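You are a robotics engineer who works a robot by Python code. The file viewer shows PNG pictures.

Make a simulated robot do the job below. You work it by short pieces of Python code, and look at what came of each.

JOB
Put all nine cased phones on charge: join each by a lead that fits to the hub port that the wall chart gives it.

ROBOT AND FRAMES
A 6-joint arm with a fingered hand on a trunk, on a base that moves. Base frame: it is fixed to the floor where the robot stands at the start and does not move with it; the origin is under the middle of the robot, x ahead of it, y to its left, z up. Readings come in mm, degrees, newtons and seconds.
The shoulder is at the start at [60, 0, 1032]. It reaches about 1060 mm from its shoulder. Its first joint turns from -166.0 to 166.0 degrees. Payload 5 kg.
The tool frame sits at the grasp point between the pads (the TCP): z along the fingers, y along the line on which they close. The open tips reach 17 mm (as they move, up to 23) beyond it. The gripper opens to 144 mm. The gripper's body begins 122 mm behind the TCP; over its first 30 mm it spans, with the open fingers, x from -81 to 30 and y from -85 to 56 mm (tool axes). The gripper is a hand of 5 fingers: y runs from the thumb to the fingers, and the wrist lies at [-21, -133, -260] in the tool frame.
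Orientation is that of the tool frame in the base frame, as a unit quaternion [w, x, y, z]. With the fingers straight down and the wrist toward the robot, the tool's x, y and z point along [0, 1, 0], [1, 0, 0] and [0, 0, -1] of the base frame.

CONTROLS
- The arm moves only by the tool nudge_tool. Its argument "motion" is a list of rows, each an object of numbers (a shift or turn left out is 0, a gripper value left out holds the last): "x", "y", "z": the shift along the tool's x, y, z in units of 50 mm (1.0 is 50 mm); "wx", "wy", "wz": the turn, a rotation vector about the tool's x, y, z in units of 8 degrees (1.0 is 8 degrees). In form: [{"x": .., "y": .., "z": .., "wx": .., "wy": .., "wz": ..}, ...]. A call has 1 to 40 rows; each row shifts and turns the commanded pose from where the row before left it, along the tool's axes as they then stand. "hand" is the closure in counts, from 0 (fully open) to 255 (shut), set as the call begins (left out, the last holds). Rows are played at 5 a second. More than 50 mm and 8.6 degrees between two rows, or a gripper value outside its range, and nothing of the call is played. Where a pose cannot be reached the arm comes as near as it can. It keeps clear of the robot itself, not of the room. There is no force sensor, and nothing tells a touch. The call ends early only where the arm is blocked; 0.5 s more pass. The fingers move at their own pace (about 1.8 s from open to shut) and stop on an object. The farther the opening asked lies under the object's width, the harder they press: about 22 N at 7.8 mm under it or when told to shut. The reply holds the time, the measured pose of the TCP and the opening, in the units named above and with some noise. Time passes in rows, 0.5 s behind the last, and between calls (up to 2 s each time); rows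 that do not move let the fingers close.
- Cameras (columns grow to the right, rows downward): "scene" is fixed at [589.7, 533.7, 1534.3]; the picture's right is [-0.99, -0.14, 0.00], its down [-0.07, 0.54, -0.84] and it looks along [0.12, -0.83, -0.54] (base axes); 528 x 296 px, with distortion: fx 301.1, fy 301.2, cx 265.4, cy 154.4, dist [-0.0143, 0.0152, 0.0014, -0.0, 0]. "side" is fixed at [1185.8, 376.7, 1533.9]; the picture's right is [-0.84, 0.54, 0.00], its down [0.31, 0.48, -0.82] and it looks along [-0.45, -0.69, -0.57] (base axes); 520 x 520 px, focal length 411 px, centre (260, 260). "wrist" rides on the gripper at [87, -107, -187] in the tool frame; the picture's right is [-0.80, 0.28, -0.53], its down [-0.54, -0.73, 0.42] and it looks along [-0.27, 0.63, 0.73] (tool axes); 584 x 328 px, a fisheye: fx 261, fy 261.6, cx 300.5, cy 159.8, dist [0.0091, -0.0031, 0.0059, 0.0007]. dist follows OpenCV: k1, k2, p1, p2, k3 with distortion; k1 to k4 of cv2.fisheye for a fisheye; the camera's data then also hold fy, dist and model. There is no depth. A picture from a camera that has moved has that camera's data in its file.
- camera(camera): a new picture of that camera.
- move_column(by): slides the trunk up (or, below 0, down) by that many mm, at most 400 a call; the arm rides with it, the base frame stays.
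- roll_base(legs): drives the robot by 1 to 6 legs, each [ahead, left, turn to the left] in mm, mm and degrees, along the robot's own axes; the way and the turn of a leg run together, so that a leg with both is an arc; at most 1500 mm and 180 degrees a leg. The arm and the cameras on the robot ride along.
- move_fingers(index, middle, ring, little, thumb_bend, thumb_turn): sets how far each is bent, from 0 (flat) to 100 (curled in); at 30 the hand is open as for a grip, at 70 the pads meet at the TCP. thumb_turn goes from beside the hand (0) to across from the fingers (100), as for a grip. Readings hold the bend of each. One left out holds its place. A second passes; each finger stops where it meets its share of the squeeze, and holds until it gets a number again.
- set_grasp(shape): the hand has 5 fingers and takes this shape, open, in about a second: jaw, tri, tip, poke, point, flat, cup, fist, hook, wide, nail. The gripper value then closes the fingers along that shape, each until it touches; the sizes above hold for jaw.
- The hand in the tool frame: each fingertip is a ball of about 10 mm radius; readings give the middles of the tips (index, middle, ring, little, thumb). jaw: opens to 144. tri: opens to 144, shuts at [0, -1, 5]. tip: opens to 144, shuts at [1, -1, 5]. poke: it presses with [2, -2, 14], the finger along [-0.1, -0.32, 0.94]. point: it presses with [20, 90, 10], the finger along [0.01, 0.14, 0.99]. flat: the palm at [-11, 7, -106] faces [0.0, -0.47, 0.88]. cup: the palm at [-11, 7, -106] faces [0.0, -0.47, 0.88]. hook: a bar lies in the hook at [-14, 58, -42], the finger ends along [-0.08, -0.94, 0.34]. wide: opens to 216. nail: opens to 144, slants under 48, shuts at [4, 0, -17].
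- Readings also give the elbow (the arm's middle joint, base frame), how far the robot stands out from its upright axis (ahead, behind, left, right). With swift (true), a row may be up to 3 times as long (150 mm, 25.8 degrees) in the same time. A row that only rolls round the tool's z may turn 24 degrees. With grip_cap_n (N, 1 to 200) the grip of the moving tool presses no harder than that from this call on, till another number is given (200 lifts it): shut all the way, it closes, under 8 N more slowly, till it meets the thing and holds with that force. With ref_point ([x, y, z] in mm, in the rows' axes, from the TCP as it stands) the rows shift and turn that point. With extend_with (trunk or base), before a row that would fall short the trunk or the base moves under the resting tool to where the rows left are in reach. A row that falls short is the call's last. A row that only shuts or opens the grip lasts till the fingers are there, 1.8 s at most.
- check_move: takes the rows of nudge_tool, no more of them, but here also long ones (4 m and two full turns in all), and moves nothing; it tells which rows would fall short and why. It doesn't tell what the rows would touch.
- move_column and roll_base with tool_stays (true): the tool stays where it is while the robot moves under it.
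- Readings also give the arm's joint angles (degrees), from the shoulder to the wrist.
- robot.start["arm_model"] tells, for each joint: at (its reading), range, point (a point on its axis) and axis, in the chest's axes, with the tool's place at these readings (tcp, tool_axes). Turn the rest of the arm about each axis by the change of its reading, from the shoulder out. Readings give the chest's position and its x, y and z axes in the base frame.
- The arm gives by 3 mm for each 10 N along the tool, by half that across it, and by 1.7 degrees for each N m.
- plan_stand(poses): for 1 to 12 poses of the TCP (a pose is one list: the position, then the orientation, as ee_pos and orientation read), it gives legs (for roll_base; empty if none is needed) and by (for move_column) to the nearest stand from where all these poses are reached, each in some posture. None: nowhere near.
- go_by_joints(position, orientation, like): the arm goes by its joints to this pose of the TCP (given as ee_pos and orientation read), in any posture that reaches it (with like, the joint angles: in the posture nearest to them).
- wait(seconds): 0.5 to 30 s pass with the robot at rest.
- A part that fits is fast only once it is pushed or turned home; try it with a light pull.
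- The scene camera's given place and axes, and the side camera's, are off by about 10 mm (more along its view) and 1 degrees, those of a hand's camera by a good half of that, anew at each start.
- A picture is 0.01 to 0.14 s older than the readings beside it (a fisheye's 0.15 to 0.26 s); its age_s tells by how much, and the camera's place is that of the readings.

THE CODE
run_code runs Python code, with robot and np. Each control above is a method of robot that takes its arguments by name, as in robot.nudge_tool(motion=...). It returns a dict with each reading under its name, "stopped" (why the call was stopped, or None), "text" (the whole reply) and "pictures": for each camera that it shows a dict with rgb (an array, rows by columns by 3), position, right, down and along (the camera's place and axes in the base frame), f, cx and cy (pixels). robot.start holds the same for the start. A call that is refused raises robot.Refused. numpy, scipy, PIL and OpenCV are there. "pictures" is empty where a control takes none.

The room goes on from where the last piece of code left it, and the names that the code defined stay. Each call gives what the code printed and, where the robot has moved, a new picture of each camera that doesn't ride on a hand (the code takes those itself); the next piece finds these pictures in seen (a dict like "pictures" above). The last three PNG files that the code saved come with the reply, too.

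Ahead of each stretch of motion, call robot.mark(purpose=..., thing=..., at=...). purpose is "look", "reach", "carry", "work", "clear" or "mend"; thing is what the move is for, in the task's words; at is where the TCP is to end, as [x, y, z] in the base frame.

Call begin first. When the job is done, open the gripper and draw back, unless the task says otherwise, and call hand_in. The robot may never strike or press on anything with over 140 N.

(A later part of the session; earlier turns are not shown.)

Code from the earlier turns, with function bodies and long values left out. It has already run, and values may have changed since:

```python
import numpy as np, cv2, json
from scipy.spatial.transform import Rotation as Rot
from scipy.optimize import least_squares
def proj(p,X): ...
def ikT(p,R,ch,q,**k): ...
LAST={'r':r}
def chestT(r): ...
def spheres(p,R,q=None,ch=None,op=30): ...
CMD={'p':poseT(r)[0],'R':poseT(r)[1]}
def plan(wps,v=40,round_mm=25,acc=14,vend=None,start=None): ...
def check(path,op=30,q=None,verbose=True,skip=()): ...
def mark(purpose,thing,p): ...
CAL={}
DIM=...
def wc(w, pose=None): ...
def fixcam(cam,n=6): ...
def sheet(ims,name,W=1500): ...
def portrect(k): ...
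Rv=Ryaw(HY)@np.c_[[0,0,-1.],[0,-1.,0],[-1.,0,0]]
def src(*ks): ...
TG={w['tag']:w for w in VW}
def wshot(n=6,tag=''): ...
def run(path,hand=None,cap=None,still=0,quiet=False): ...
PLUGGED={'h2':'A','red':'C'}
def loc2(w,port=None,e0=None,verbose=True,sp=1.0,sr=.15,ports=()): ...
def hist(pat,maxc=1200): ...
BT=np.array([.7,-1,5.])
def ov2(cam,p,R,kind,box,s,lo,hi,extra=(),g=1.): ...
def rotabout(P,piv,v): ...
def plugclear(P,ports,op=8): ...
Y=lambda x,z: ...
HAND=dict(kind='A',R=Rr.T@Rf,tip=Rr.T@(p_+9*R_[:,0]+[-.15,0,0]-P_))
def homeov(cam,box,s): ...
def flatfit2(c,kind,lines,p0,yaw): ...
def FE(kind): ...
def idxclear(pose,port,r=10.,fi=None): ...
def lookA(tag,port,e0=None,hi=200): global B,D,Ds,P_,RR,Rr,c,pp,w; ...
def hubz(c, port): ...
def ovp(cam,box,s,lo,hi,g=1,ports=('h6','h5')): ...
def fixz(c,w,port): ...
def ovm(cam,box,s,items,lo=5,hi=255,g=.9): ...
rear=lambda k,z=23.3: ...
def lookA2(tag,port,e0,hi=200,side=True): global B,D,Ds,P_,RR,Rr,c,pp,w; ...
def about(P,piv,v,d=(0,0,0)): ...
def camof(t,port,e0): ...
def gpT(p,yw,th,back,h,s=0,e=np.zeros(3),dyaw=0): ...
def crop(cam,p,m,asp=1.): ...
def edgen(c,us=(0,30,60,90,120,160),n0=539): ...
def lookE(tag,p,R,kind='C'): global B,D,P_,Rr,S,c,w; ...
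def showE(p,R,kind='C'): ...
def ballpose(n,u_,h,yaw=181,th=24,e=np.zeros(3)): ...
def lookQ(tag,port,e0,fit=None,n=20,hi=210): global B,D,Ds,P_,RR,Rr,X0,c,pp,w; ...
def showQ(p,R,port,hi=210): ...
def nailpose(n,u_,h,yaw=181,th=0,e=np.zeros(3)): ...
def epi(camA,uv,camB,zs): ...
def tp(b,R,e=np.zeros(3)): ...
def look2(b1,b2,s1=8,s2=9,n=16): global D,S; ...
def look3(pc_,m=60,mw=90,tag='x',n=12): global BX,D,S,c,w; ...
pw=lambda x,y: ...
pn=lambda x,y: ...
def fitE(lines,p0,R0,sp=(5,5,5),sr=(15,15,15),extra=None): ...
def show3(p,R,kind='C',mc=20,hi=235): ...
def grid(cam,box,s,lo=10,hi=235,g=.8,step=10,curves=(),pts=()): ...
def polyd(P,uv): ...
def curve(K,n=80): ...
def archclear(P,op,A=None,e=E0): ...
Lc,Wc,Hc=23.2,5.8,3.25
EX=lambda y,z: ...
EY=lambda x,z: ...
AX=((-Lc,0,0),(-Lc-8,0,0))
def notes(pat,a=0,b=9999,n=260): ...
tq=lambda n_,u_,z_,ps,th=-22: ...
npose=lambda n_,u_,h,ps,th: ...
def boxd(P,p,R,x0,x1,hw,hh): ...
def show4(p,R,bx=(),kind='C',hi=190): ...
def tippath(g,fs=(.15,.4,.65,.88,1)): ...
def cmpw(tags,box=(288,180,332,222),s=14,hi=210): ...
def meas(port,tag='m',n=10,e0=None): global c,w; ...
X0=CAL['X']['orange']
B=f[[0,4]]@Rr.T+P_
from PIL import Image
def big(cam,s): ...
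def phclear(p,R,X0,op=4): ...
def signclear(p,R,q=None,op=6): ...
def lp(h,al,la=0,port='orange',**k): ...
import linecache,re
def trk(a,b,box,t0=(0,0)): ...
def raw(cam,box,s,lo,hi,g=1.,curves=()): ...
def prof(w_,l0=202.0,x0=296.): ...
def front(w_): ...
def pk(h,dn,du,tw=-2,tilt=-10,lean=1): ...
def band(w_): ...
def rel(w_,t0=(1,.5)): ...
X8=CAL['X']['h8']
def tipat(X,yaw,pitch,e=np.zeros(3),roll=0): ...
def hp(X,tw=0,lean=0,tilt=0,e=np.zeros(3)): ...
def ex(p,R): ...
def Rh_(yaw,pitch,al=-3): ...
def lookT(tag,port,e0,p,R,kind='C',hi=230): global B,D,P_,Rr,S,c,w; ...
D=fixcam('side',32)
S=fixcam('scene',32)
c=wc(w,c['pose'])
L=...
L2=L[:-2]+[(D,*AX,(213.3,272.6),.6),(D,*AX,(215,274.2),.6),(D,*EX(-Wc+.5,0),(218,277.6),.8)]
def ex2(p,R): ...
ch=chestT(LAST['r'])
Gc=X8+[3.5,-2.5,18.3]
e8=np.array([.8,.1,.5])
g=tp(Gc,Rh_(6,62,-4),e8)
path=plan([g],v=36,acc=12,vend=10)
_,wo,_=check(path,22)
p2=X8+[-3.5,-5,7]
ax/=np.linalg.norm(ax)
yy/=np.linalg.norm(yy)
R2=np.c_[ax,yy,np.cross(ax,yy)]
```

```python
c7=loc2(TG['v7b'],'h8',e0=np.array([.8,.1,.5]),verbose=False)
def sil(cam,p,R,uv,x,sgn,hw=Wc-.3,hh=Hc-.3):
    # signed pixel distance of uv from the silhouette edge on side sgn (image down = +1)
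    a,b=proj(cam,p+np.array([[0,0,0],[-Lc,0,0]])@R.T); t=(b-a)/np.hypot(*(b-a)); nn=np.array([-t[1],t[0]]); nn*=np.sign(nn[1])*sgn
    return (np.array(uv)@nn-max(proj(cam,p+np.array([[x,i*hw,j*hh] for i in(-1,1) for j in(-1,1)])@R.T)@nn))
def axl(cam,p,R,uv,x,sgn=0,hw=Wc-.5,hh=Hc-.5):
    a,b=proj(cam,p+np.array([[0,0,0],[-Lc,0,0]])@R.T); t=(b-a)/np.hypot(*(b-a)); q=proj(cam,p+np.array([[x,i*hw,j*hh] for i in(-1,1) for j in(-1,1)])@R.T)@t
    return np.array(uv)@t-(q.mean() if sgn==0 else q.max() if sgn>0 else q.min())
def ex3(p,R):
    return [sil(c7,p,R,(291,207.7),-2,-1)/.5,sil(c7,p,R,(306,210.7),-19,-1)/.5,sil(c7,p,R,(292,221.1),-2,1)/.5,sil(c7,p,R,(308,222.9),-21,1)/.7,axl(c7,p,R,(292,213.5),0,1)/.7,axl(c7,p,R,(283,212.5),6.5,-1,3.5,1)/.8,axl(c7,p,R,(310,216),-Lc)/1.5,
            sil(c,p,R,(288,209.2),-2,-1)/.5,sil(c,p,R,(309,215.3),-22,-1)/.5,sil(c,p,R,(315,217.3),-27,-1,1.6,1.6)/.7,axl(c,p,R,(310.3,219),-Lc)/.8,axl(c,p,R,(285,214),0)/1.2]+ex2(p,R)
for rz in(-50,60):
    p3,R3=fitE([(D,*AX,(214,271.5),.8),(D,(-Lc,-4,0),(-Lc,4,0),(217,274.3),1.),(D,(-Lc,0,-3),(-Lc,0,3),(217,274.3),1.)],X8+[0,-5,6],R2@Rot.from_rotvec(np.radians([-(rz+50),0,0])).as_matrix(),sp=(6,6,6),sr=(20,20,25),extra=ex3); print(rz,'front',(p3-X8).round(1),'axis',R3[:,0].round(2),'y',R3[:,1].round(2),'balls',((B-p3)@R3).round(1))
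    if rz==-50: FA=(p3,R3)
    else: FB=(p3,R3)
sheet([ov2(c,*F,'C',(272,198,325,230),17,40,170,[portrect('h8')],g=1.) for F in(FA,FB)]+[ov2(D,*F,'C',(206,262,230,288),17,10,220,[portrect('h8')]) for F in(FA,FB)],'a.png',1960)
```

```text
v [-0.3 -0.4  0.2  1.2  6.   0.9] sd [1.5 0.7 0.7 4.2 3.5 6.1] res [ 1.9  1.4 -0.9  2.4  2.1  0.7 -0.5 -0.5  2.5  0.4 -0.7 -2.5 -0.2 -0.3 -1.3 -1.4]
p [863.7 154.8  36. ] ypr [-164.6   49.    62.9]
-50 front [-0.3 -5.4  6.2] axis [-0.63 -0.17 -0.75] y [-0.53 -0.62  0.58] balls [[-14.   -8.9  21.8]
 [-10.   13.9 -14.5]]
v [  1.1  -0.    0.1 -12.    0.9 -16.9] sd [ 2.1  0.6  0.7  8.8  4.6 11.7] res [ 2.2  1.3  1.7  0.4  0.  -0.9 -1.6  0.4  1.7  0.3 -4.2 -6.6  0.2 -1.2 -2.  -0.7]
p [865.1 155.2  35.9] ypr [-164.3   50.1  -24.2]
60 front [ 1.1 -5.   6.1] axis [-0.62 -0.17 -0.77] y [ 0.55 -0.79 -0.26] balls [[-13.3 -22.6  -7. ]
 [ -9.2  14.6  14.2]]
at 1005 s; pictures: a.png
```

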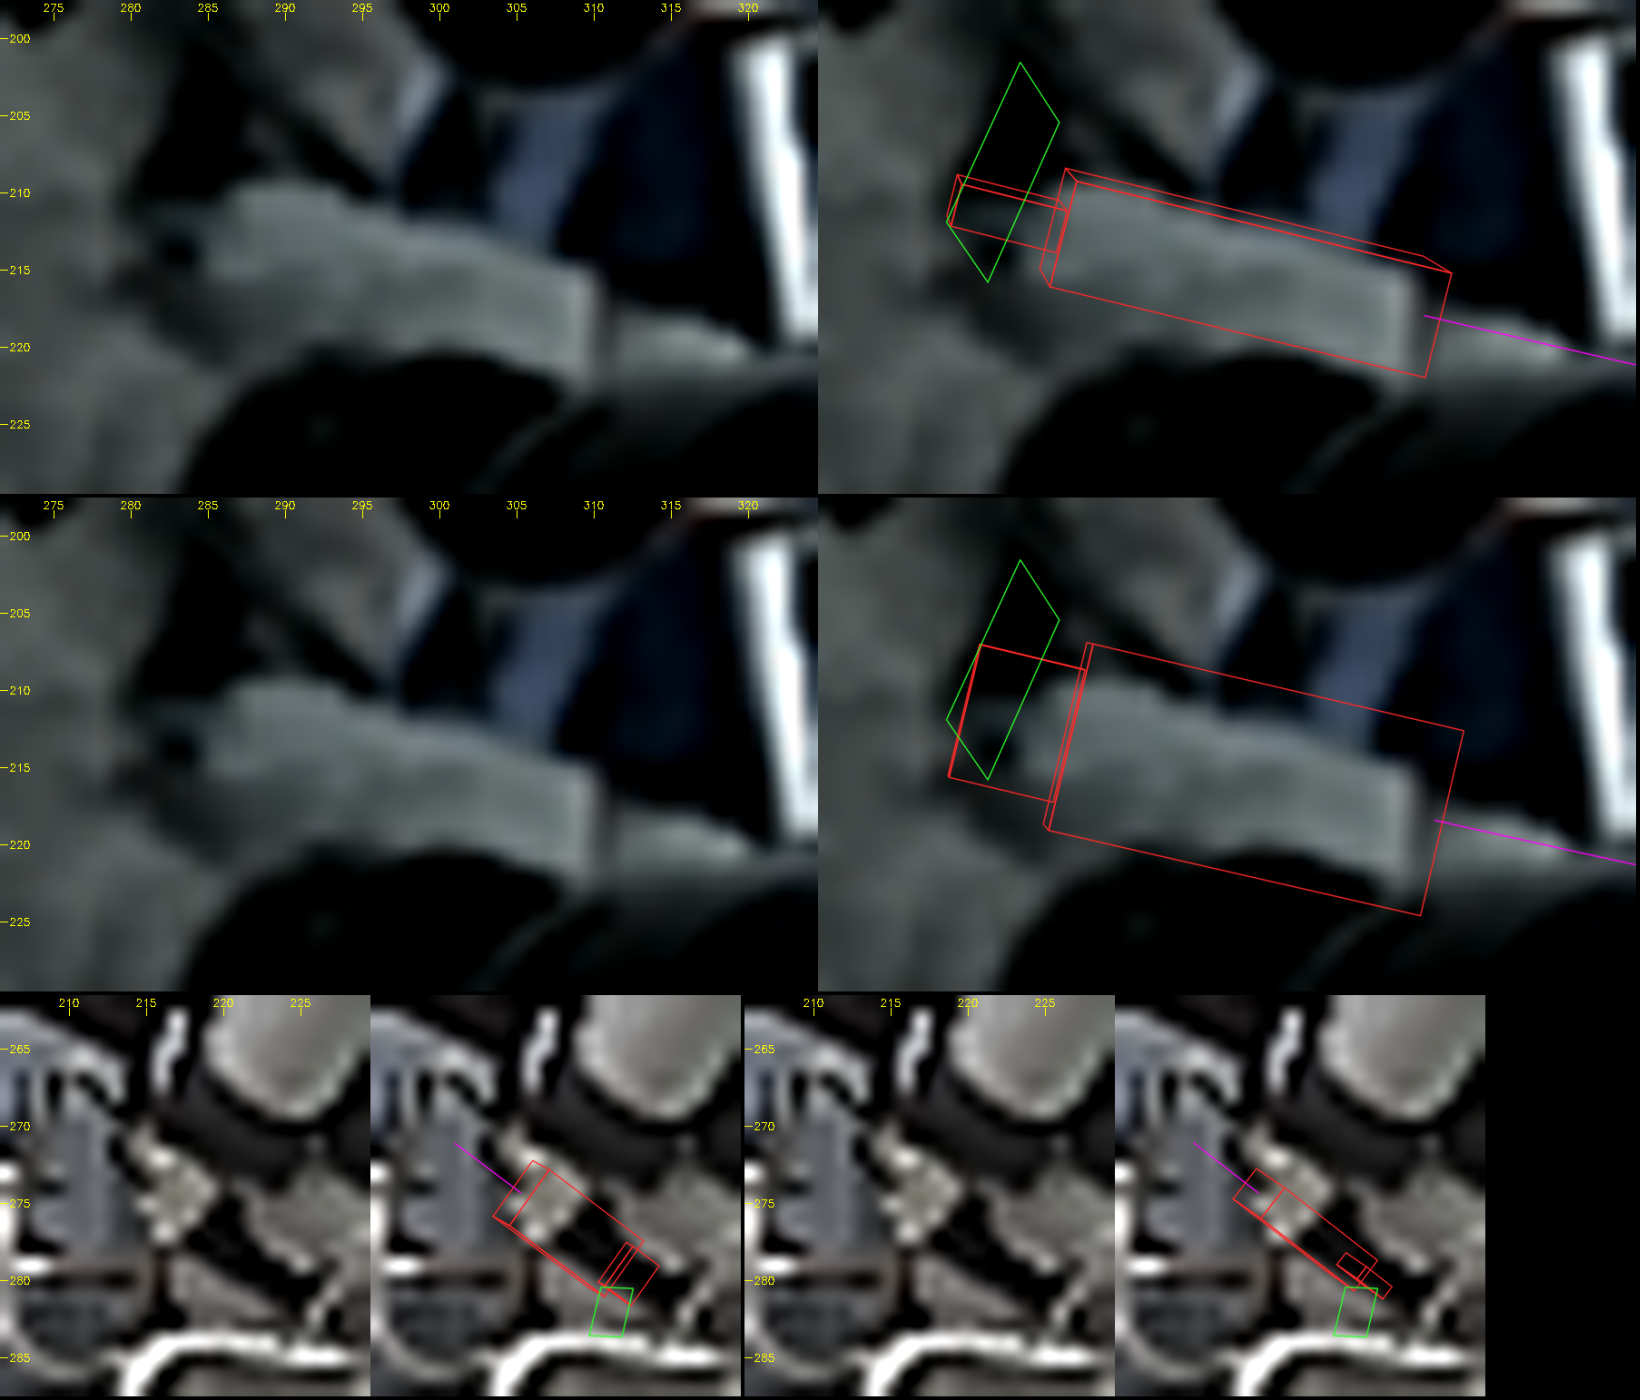

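```python
p3,R3=FA; e8=np.array([1.4,.4,-.4]); Gc=p3-R3[:,0]*14; g=tp(Gc,Rh_(12,77,-4),e8); path=plan([g],v=36,acc=12,vend=10); _,wo,_=check(path,22); assert wo['front'][0]>4 and signclear(*g)[0]>12
run(path,still=1,quiet=True); w8=wshot(8,'v9a'); run([],hand=255,cap=5,still=4,quiet=True); run([],cap=12,still=1,quiet=True)
lookT('v9','h8',e8,p3,R3); Image.fromarray(grid(wc(w8),(265,185,335,240),14,40,190,step=5)).save('b.png')
```

```text
rows 5 ikerr 0.0 qend [  54.   40.   74. -109.  -97.   73.] qmin [  54.   30.   74. -109.  -97.   51.] qmax [  56.   40.   93. -105.  -80.   73.] dq [1. 4. 7. 2. 6. 8.]
  clear {'table': (34.5, 11, 4), 'hub': (4.5, 11, 4), 'front': (9.0, 43, 4), 'back': (67.0, 43, 4), 'rack': (36.8, 11, 4), 'sign': (0.9, 98, 4), 'plate': (31.6, 11, 4)}
Traceback (most recent call last):
  File "code695", line 9, in lookT
    w=wshot(16,tag); c=loc2(w,port,e0=np.array(e0,float),verbose=False); P_,Rr=c['pose']; D=fixcam('side',20); S=fixcam('scene',20); f=np.array(LAST['r']['fingertips']); B=f[[0,4]]@Rr.T+P_
                       ~~~~^^^^^^^^^^^^^^^^^^^^^^^^^^^^^^^^^^^^^^^^^^^^
  File "code222", line 51, in loc2
    for k,(a,b,m,sk) in landm(c,port).items():
                        ~~~~~^^^^^^^^
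  File "code222", line 24, in landm
    for kk,v in plugedges(c,k).items(): E[kk]=(*v,None)
                ~~~~~~~~~^^^^^
  File "code221", line 7, in plugedges
    p=CAL['X'][port]+[0,0,.2]; E=sil(kind,Rv_.T@(c['position']-p)); out={}
                                 ~~~^^^^^^^^^^^^^^^^^^^^^^^^^^^^^^
TypeError: sil() missing 4 required positional arguments: 'R', 'uv', 'x', and 'sgn'
at 1010 s; pictures: scene, side
```

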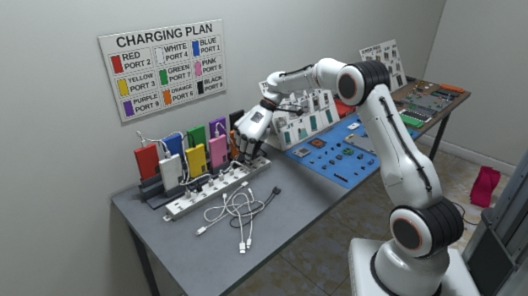

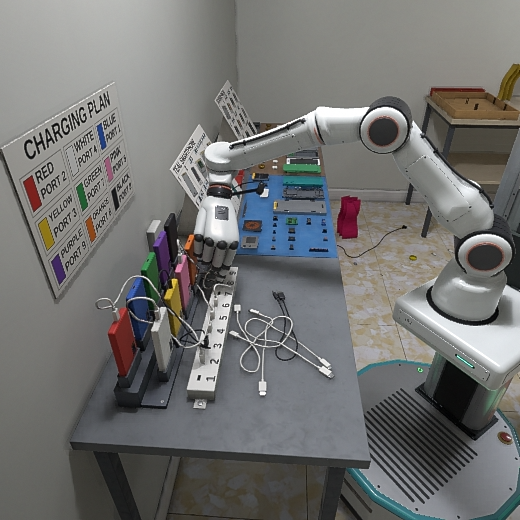

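```python
silr=sil
import ast
def restore(name,before=690):
    for i in range(before,0,-1):
        k='code%d'%i
        if k in linecache.cache:
            t=''.join(linecache.cache[k][2])
            try: tr=ast.parse(t)
            except Exception: continue
            for nd in tr.body:
                if isinstance(nd,ast.FunctionDef) and nd.name==name: exec(ast.get_source_segment(t,nd),globals()); print('restored',name,k); return
restore('sil',660)
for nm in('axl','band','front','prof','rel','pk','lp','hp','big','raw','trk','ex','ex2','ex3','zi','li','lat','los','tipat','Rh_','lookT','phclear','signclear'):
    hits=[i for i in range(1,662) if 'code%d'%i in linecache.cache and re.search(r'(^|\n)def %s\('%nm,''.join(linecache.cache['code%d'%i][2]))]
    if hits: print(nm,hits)
lookT('v9','h8',e8,p3,R3); Image.fromarray(grid(wc(w8),(265,185,335,240),14,40,190,step=5)).save('b.png')
```

```text
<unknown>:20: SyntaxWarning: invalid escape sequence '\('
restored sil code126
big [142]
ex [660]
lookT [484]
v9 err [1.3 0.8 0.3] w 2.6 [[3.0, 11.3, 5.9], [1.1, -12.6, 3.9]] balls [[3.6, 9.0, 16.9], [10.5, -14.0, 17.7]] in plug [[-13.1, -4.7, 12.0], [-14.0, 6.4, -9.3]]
at 1010 s; pictures: a.png, b.png
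```

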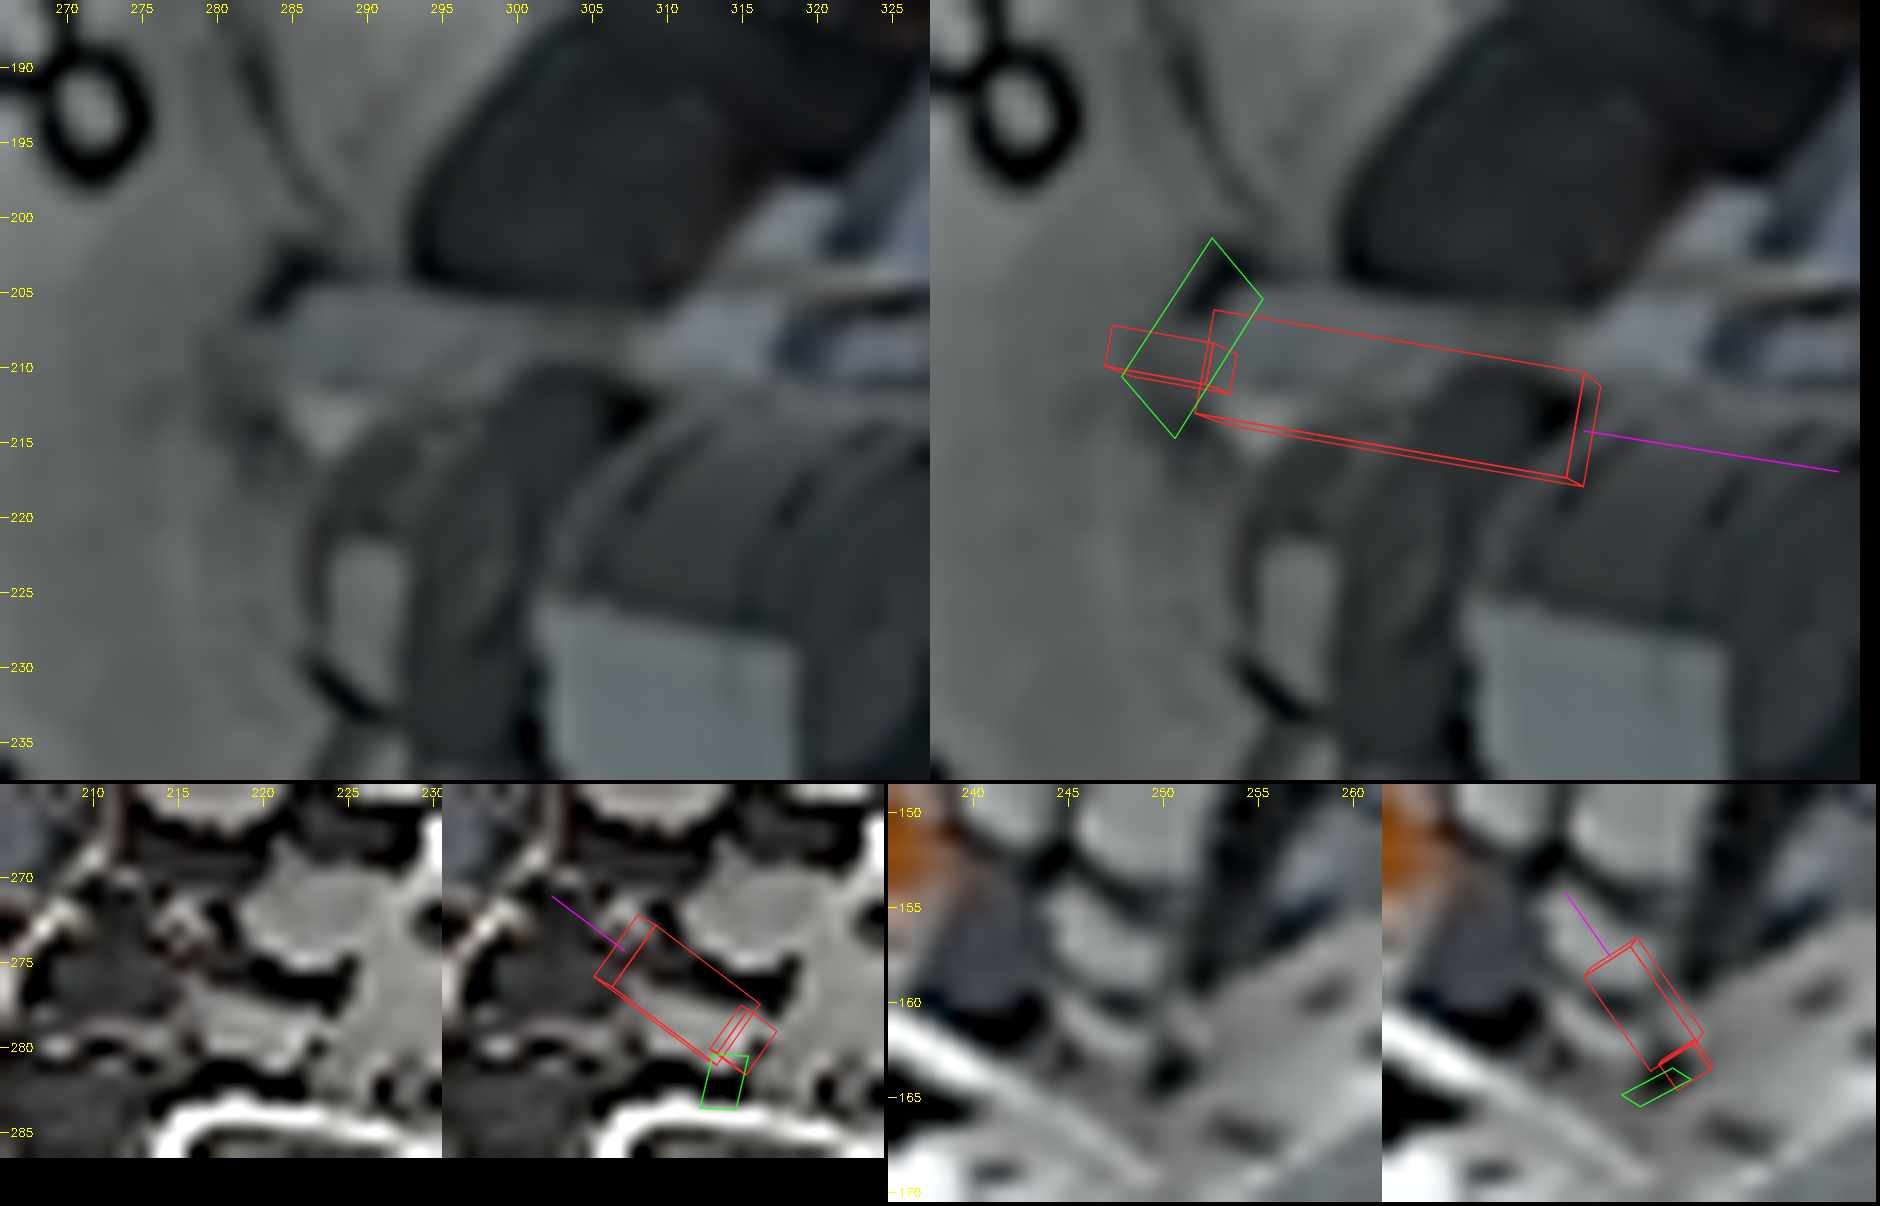

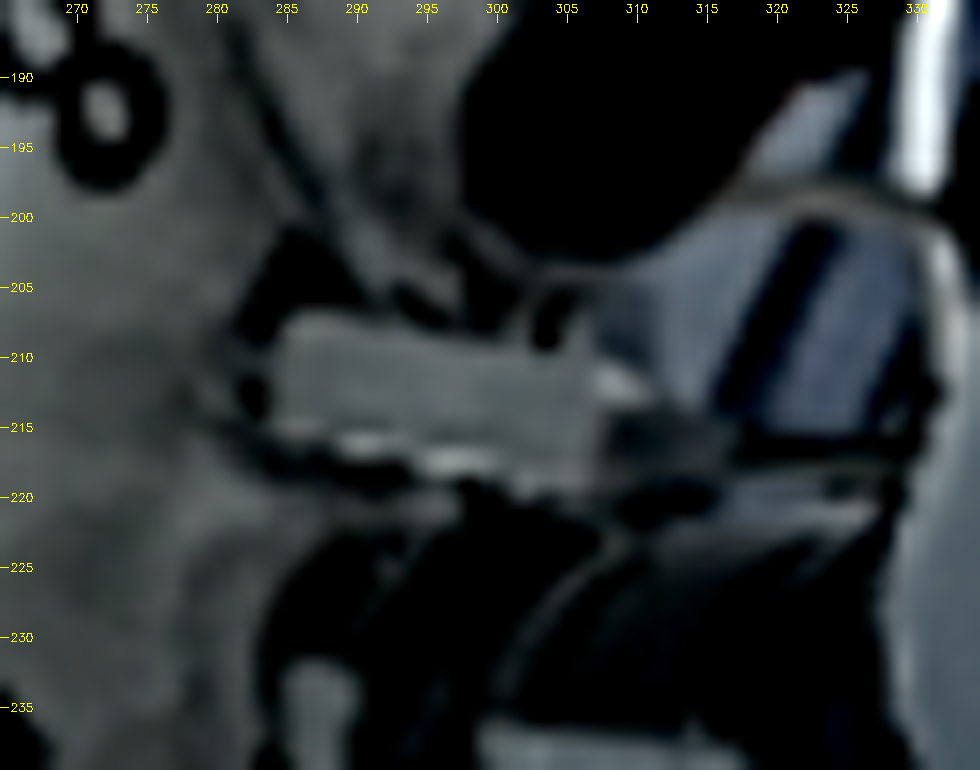

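```python
p0,R0=CMD['p'].copy(),CMD['R'].copy(); Gb=p0+R0@BT
wp=[tp(Gb+[-3,0,22],Rh_(10,74,-4)),tp(Gb+[-12,0,70],Rh_(-5,55,-4)),tp(np.array([868,156,1020.]),Rh_(-28,38,-4))]
path=plan(wp,v=26,acc=6,vend=8,round_mm=20); _,wo,_=check(path,6); assert wo['front'][0]>4
mark('carry','phone plug to the orange phone',X0+[0,0,20]); run(path,still=1,cap=15)
def padplug(th,back,side=0,broad=True,kind='C',f=None,roll=0,skew=0):
    # plug pose in the tool frame from the pad line: th = pivot angle, back = pads behind the front face, side = offset of the axis from the pad line
    f=np.array(LAST['r']['fingertips']) if f is None else f; m=f[[0,4]].mean(0); y=np.array([0,1,0.]) if PY is None else PY
    x=np.array([np.cos(np.radians(th)),np.tan(np.radians(skew)),np.sin(np.radians(th))]); x-=y*(x@y)*(skew==0); x/=np.linalg.norm(x); s=np.cross(x,y); s/=np.linalg.norm(s); y2=np.cross(s,x)
    R=np.c_[x,s,-y2] if broad else np.c_[x,-y2,-s]
    R=R@Rot.from_rotvec(np.radians([roll,0,0])).as_matrix(); return m+x*back+s*side,R
PY=None
w=wshot(24,'w1'); c=wc(w); P_,Rr=c['pose']; D=fixcam('side',24); S=fixcam('scene',24); f=np.array(LAST['r']['fingertips']); B=f[[0,4]]@Rr.T+P_
ph,Rh=padplug(35,14); print(np.linalg.det(Rh)); pp,RR=P_+Rr@ph,Rr@Rh; show4(pp,RR,hi=220)
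sheet([grid(D,(160,200,260,320),7),grid(S,(205,95,290,185),9)],'b.png',1960)
```

```text
rows 16 ikerr 0.0 qend [ 48.  -2. 125. -78. -32.  15.] qmin [  48.   -2.   76. -109.  -96.   15.] qmax [ 57.  39. 125. -78. -32.  73.] dq [2. 4. 5. 4. 6. 5.]
  clear {'table': (40.8, 11, 0), 'hub': (10.8, 11, 0), 'front': (10.6, 43, 0), 'back': (68.6, 43, 0), 'rack': (39.5, 11, 0), 'sign': (5.9, 74, 0), 'plate': (38.2, 11, 0)}
t 1013.9 at [ 866.61  157.8  1023.  ] err [ 1.45 -0.44 -0.67] rot [-0.47  0.1   0.22] w 3.4 tips [3.0, 11.3, 5.9] [1.1, -12.6, 3.9] q [ 48.  -2. 125. -79. -31.  16.] cz 1031.1
1.0000000000000004
at 1014 s; pictures: scene, side, a.png, b.png
```

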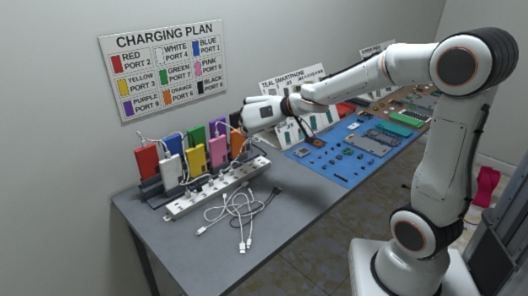

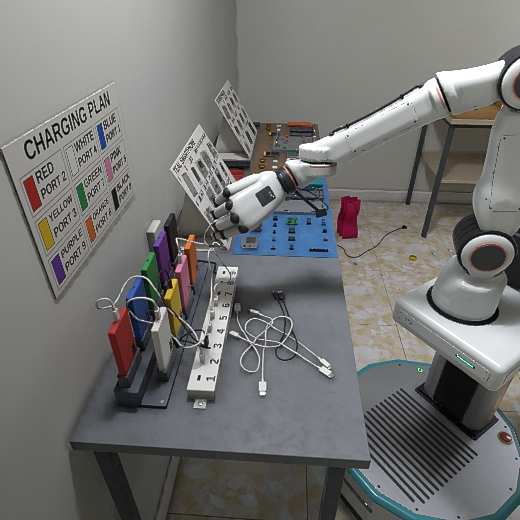

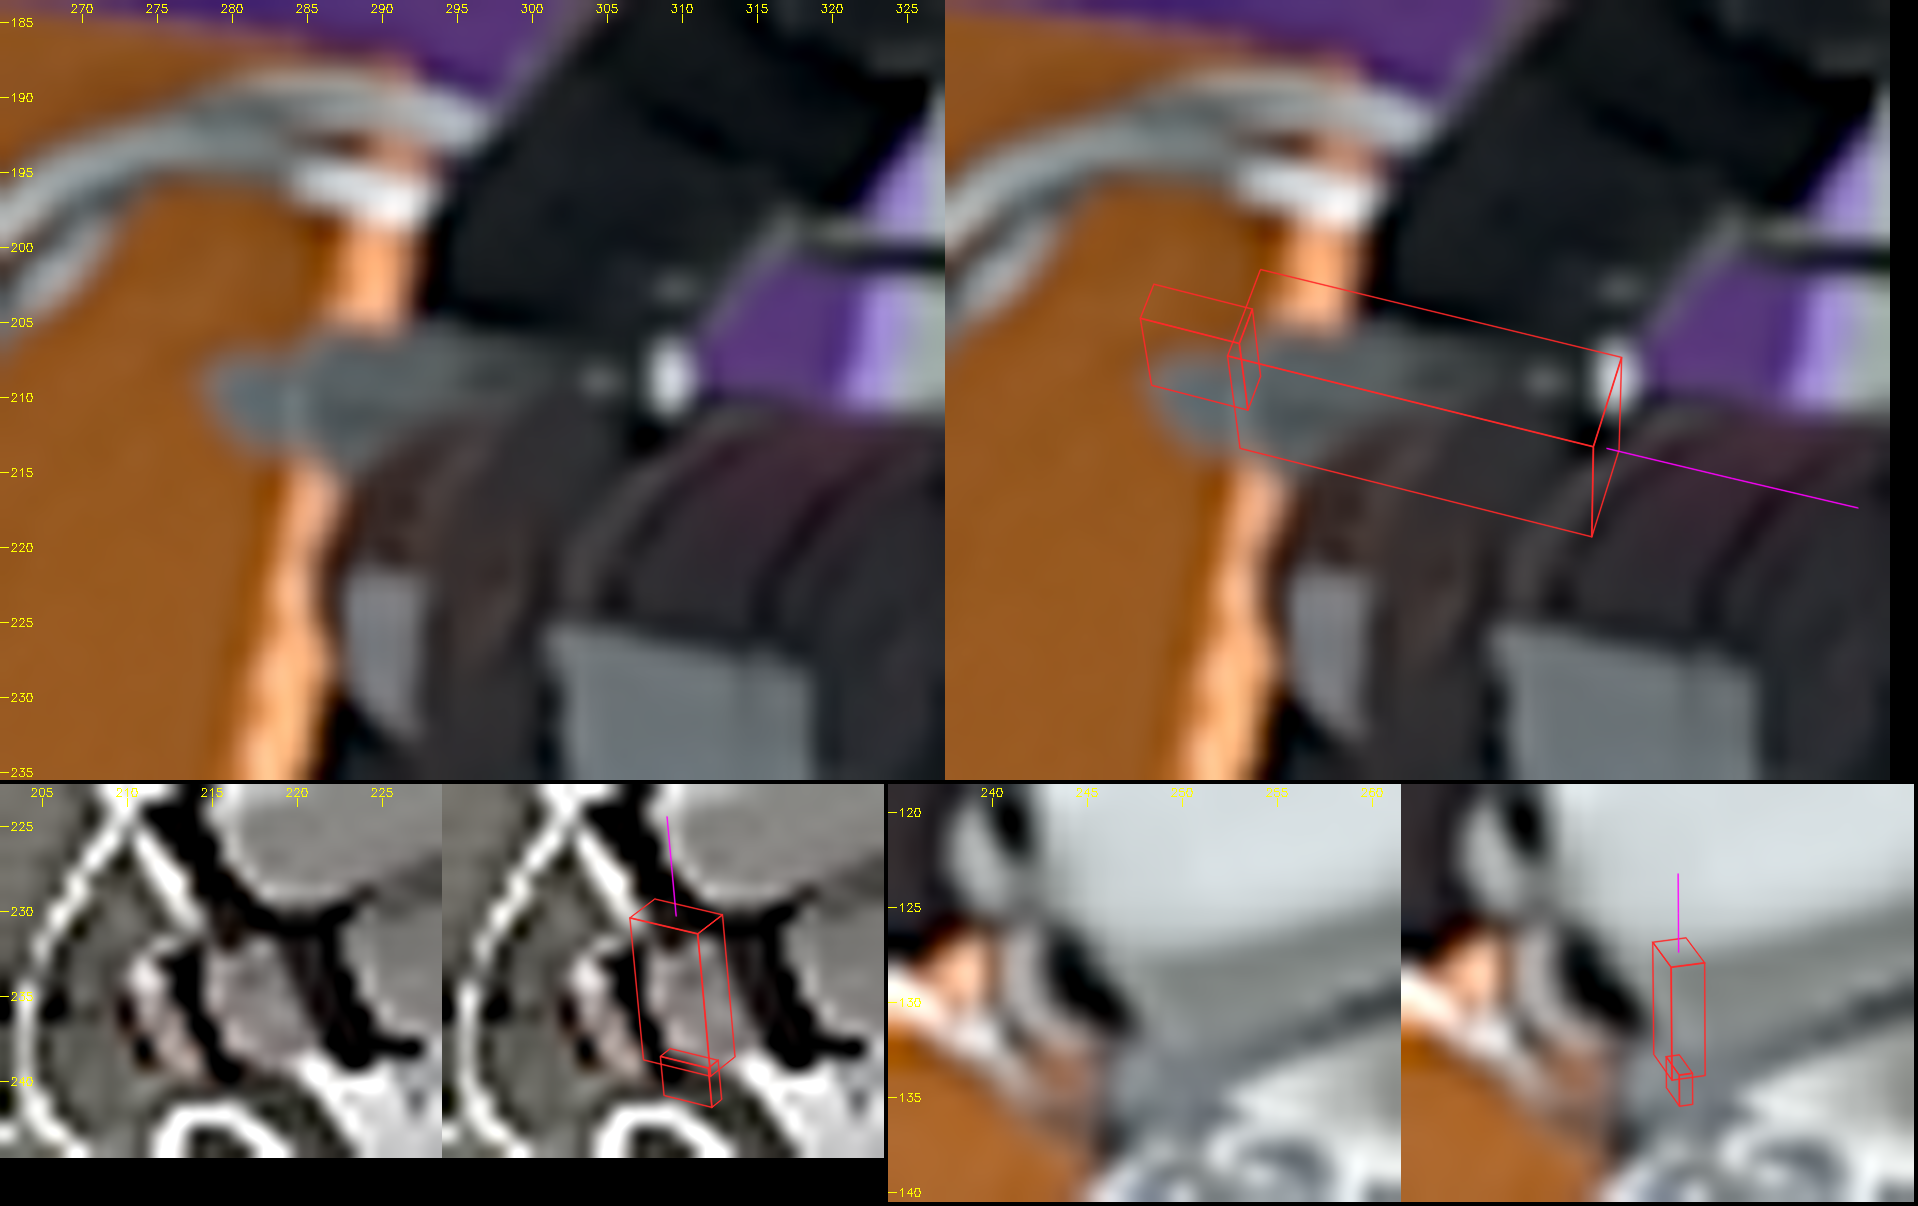

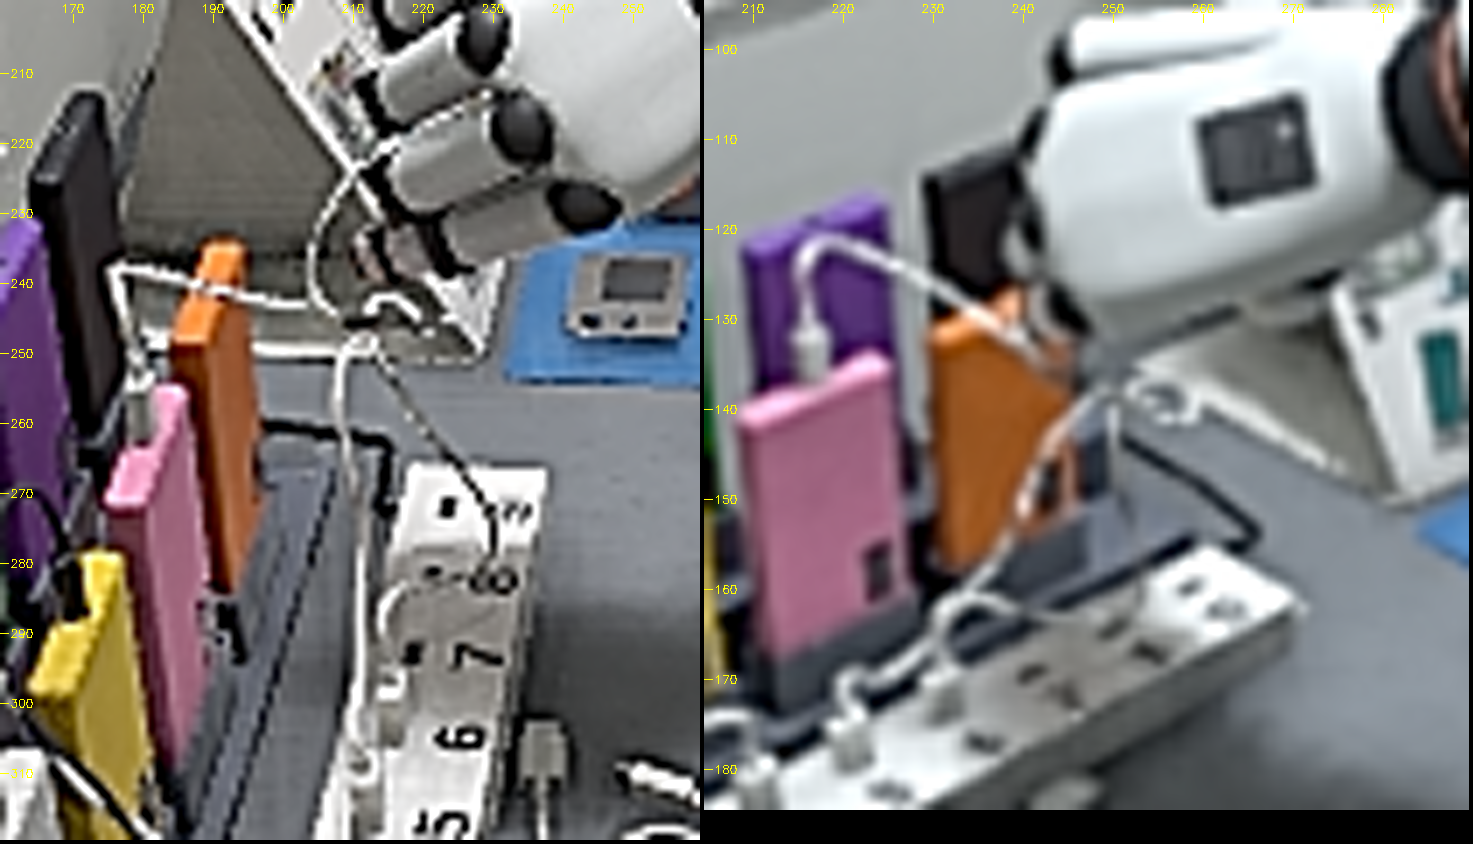

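```python
def fitP(fun,x0=(25,14,0),broad=True,kind='C',ssk=4,sy=.7,sro=4,sp=(20,5,3)):
    global PY
    f=np.array(LAST['r']['fingertips']); d=f[0]-f[4]; d/=np.linalg.norm(d); m=f[[0,4]].mean(0)
    def un(v):
        y=d; x=np.array([np.cos(np.radians(v[0])),0,np.sin(np.radians(v[0]))]); x-=y*(x@y); x/=np.linalg.norm(x); s=np.cross(x,y); R=np.c_[x,s,-y] if broad else np.c_[x,-y,-s]
        R=Rot.from_rotvec(np.radians(v[3])*s+np.radians(v[4])*x).as_matrix()@R; return m+R[:,0]*v[1]+s*v[2]+y*v[5],R
    def res(v):
        ph,Rh=un(v); return np.r_[fun(P_+Rr@ph,Rr@Rh),(v[:3]-x0)/np.array(sp),v[3]/ssk,v[4]/sro,v[5]/sy]
    so=least_squares(res,np.r_[x0,0,0,0]+1e-3,loss='soft_l1'); ph,Rh=un(so.x); print('th,back,side,skew,roll,dy',so.x.round(1),'sd',np.sqrt(np.diag(np.linalg.inv(so.jac.T@so.jac))).round(1),'res',so.fun[:-6].round(1))
    return P_+Rr@ph,Rr@Rh
def lin(cam,p,R,a,b,uv):
    A,B_=proj(cam,p+np.array([a,b],float)@R.T); t=(B_-A)/np.hypot(*(B_-A)); dd=np.array(uv)-A; return t[0]*dd[1]-t[1]*dd[0]
fun=lambda p,R:[silr(c,p,R,(287,205.4),-2,-1)/.4,silr(c,p,R,(296,205.4),-10,-1)/.4,silr(c,p,R,(304,206),-18,-1)/.7,silr(c,p,R,(286.5,215),-1,1)/.5,silr(c,p,R,(281,207.2),4,-1,3.7,1.)/.4,silr(c,p,R,(282,213.6),3,1,3.7,1.)/.4,
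  axl(c,p,R,(278.4,209),6.5,-1,3.7,1.)/.6,axl(c,p,R,(284.3,210),0)/.7,axl(c,p,R,(310.5,209),-Lc,1)/1.,lin(D,p,R,*AX,(213.3,230))/.6,lin(D,p,R,*AX,(211.3,226.8))/.8]
pp,RR=fitP(fun); print(RR[:,0].round(2)); show4(pp,RR,hi=200)
```

```text
th,back,side,skew,roll,dy [ 25.1  13.2   2.2 -11.2  -0.    0.8] sd [5.5 0.6 1.6 3.5 3.5 0.9] res [-1.   0.5  0.1 -2.4  0.4  1.   1.  -0.9 -0.2 -0.6 -0.8]
[-0.31 -0.15 -0.94]
at 1014 s; pictures: a.png
```

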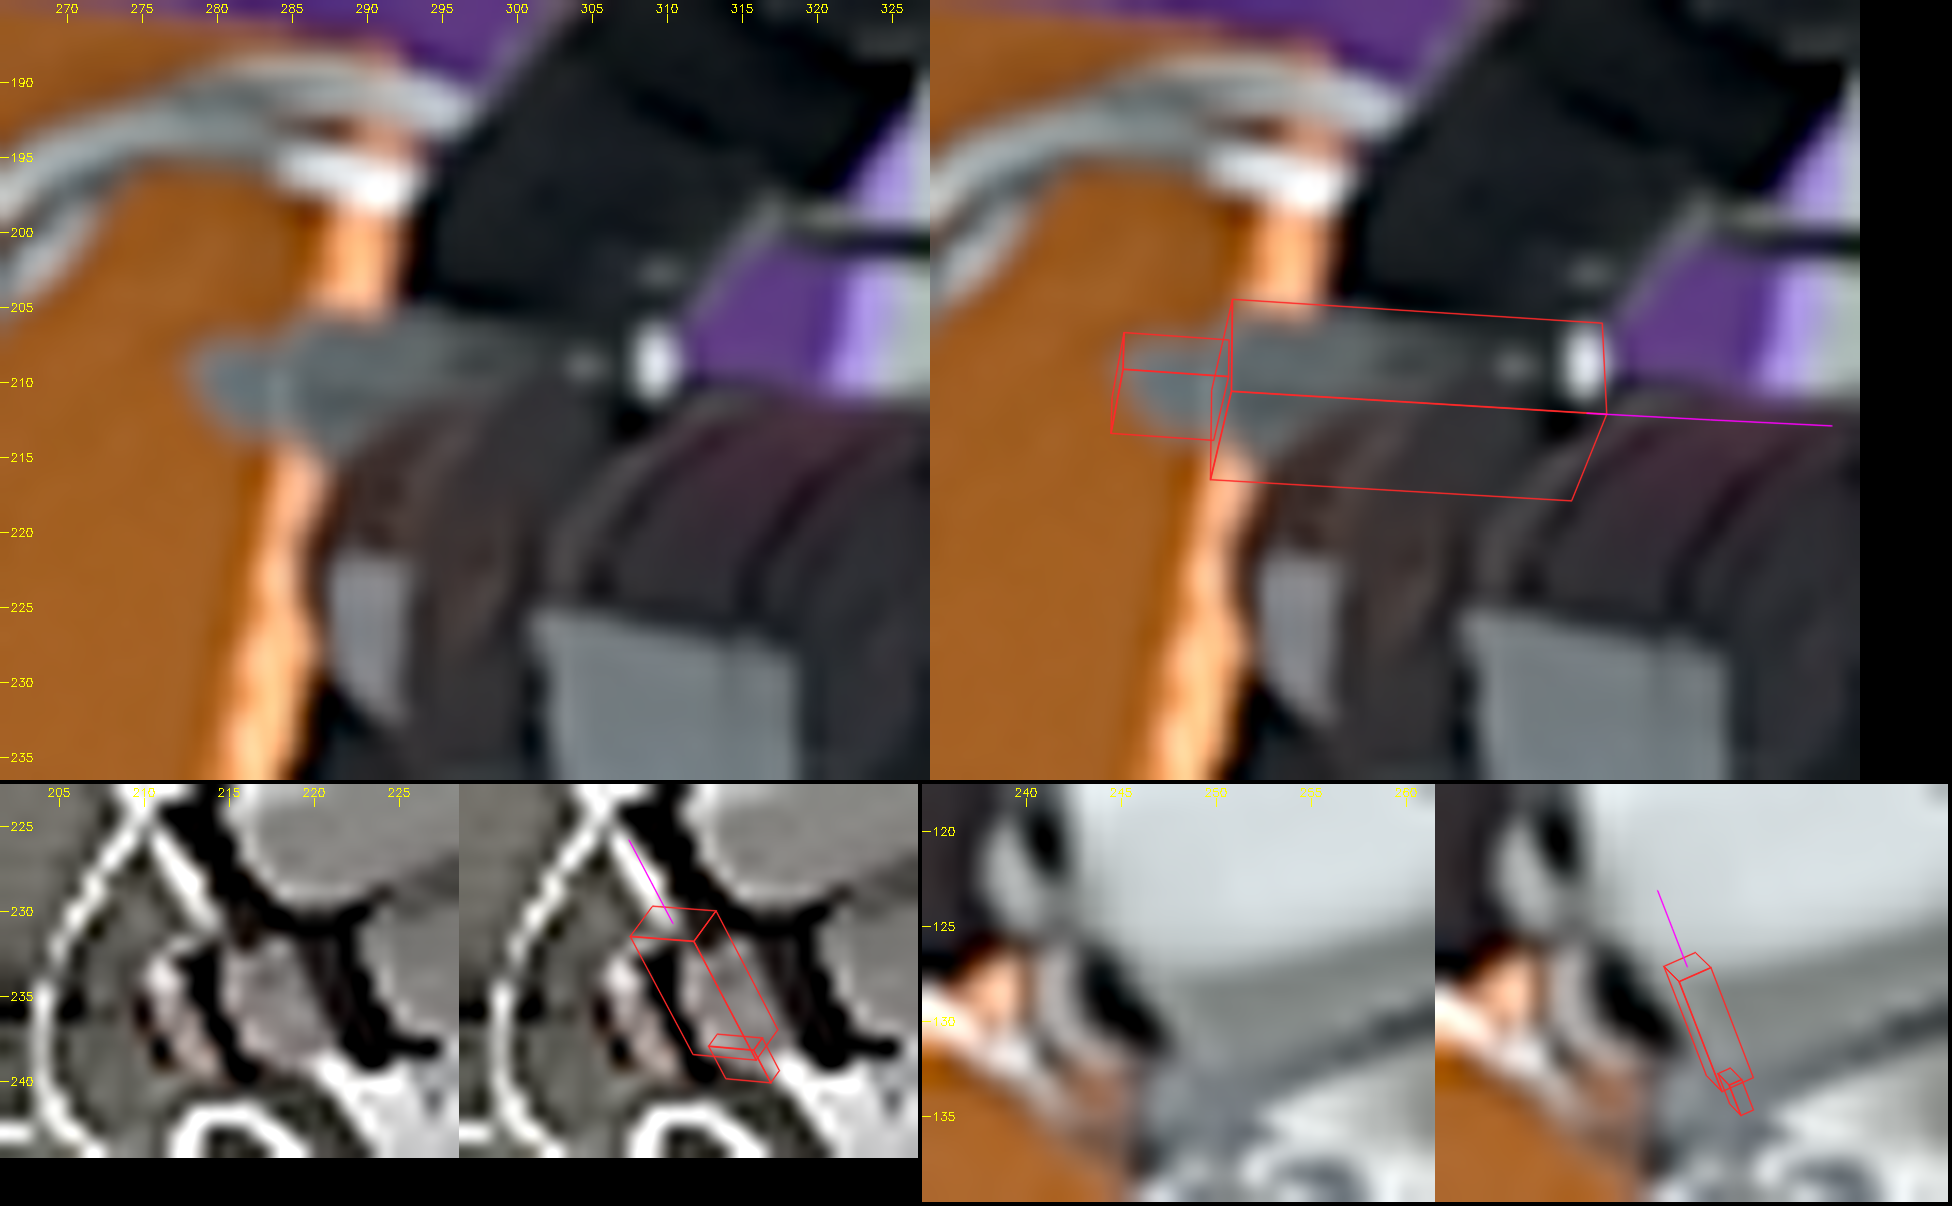

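```python
def sethand2(p,R,kind='C'):
    global HAND
    HAND=dict(kind=kind,R=Rr.T@R,tip=Rr.T@(p+R[:,0]*DIM[kind]['l']-P_))
sethand2(pp,RR); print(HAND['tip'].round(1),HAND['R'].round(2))
def near(p,R,op=6):
    W=spheres(p,R,None,None,op); o={}
    for k,X in CAL['X'].items():
        if k[0]=='h' and len(k)==2: 
            if k in('h2','h3','h4','h5','h6')+tuple(PLUGGED): d=np.linalg.norm(np.maximum(0,np.abs(W[:,:3]-X-[0,0,16])-[4,8,16]),axis=1)-W[:,3]
            else: continue
        else:
            d=np.linalg.norm(np.maximum(0,np.abs(W[:,:3]-X-[0,0,-70])-[7.35,35,70]),axis=1)-W[:,3]
            if k in PLUGGED:
                d2=np.linalg.norm(np.maximum(0,np.abs(W[:,:3]-X-[0,0,16])-[3.3,5.8,16]),axis=1)-W[:,3]
                if d2.min()<25: o[k+'P']=(float(d2.min().round(1)),int(d2.argmin()))
        if d.min()<25: o[k]=(float(d.min().round(1)),int(d.argmin()))
    return o
PLUGGED=['red','yellow','white','pink']
for k in[(0,0,0),(0,0,5),(0,0,10),(0,0,15)]:
    g=hp(X0+[0,0,-6.5],*k); R=g[1]; print(k,'pitch',np.degrees(np.arcsin(-R[2,2])).round(1),'y',R[:,1].round(2),'z',R[:,2].round(2),near(*g),'cam',(g[0]+R@[87,-107,-187]-X0).round(0))
g=hp(X0+[0,0,10]); ch=chestT(LAST['r']); print(ikT(*g,ch,np.array([20,26,91,-93,63,22.]))[:2])
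hist('go_by_joints',maxc=260)
```

```text
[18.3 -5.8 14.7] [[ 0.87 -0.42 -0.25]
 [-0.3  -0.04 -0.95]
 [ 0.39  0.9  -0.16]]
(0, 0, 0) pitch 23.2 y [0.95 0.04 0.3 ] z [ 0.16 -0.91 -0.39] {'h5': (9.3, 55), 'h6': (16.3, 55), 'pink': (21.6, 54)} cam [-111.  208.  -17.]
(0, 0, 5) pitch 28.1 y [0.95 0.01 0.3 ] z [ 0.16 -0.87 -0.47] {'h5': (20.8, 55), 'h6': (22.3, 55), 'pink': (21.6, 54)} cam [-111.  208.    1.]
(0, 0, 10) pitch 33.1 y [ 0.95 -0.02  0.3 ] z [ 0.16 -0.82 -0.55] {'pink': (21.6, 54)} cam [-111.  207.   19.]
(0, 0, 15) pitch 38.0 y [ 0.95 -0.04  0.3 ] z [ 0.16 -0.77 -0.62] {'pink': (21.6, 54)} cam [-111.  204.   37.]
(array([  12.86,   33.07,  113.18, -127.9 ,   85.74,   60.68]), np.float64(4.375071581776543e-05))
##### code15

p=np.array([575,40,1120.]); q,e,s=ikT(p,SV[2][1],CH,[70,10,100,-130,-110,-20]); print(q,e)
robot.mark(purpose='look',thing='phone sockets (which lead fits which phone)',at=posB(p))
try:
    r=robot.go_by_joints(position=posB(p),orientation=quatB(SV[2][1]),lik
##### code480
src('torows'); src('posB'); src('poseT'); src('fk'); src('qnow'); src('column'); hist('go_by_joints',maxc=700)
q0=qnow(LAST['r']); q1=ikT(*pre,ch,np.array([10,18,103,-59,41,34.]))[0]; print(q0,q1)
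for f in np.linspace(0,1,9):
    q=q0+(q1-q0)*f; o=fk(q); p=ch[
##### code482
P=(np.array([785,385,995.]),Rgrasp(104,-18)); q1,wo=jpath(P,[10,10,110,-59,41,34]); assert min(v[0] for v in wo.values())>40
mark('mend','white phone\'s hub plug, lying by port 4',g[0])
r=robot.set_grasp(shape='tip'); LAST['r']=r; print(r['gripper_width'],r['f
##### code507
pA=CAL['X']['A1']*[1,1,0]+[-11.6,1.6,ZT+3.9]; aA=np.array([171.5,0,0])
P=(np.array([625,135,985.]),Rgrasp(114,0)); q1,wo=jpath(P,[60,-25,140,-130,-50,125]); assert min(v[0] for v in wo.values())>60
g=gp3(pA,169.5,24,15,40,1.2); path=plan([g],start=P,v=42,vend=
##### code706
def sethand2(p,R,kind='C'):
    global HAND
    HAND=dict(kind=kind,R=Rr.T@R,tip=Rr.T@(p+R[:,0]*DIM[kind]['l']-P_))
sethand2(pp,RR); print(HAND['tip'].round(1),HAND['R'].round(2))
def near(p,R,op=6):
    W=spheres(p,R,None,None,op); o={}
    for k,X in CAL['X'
at 1014 s; pictures: none, as the robot has not moved
```

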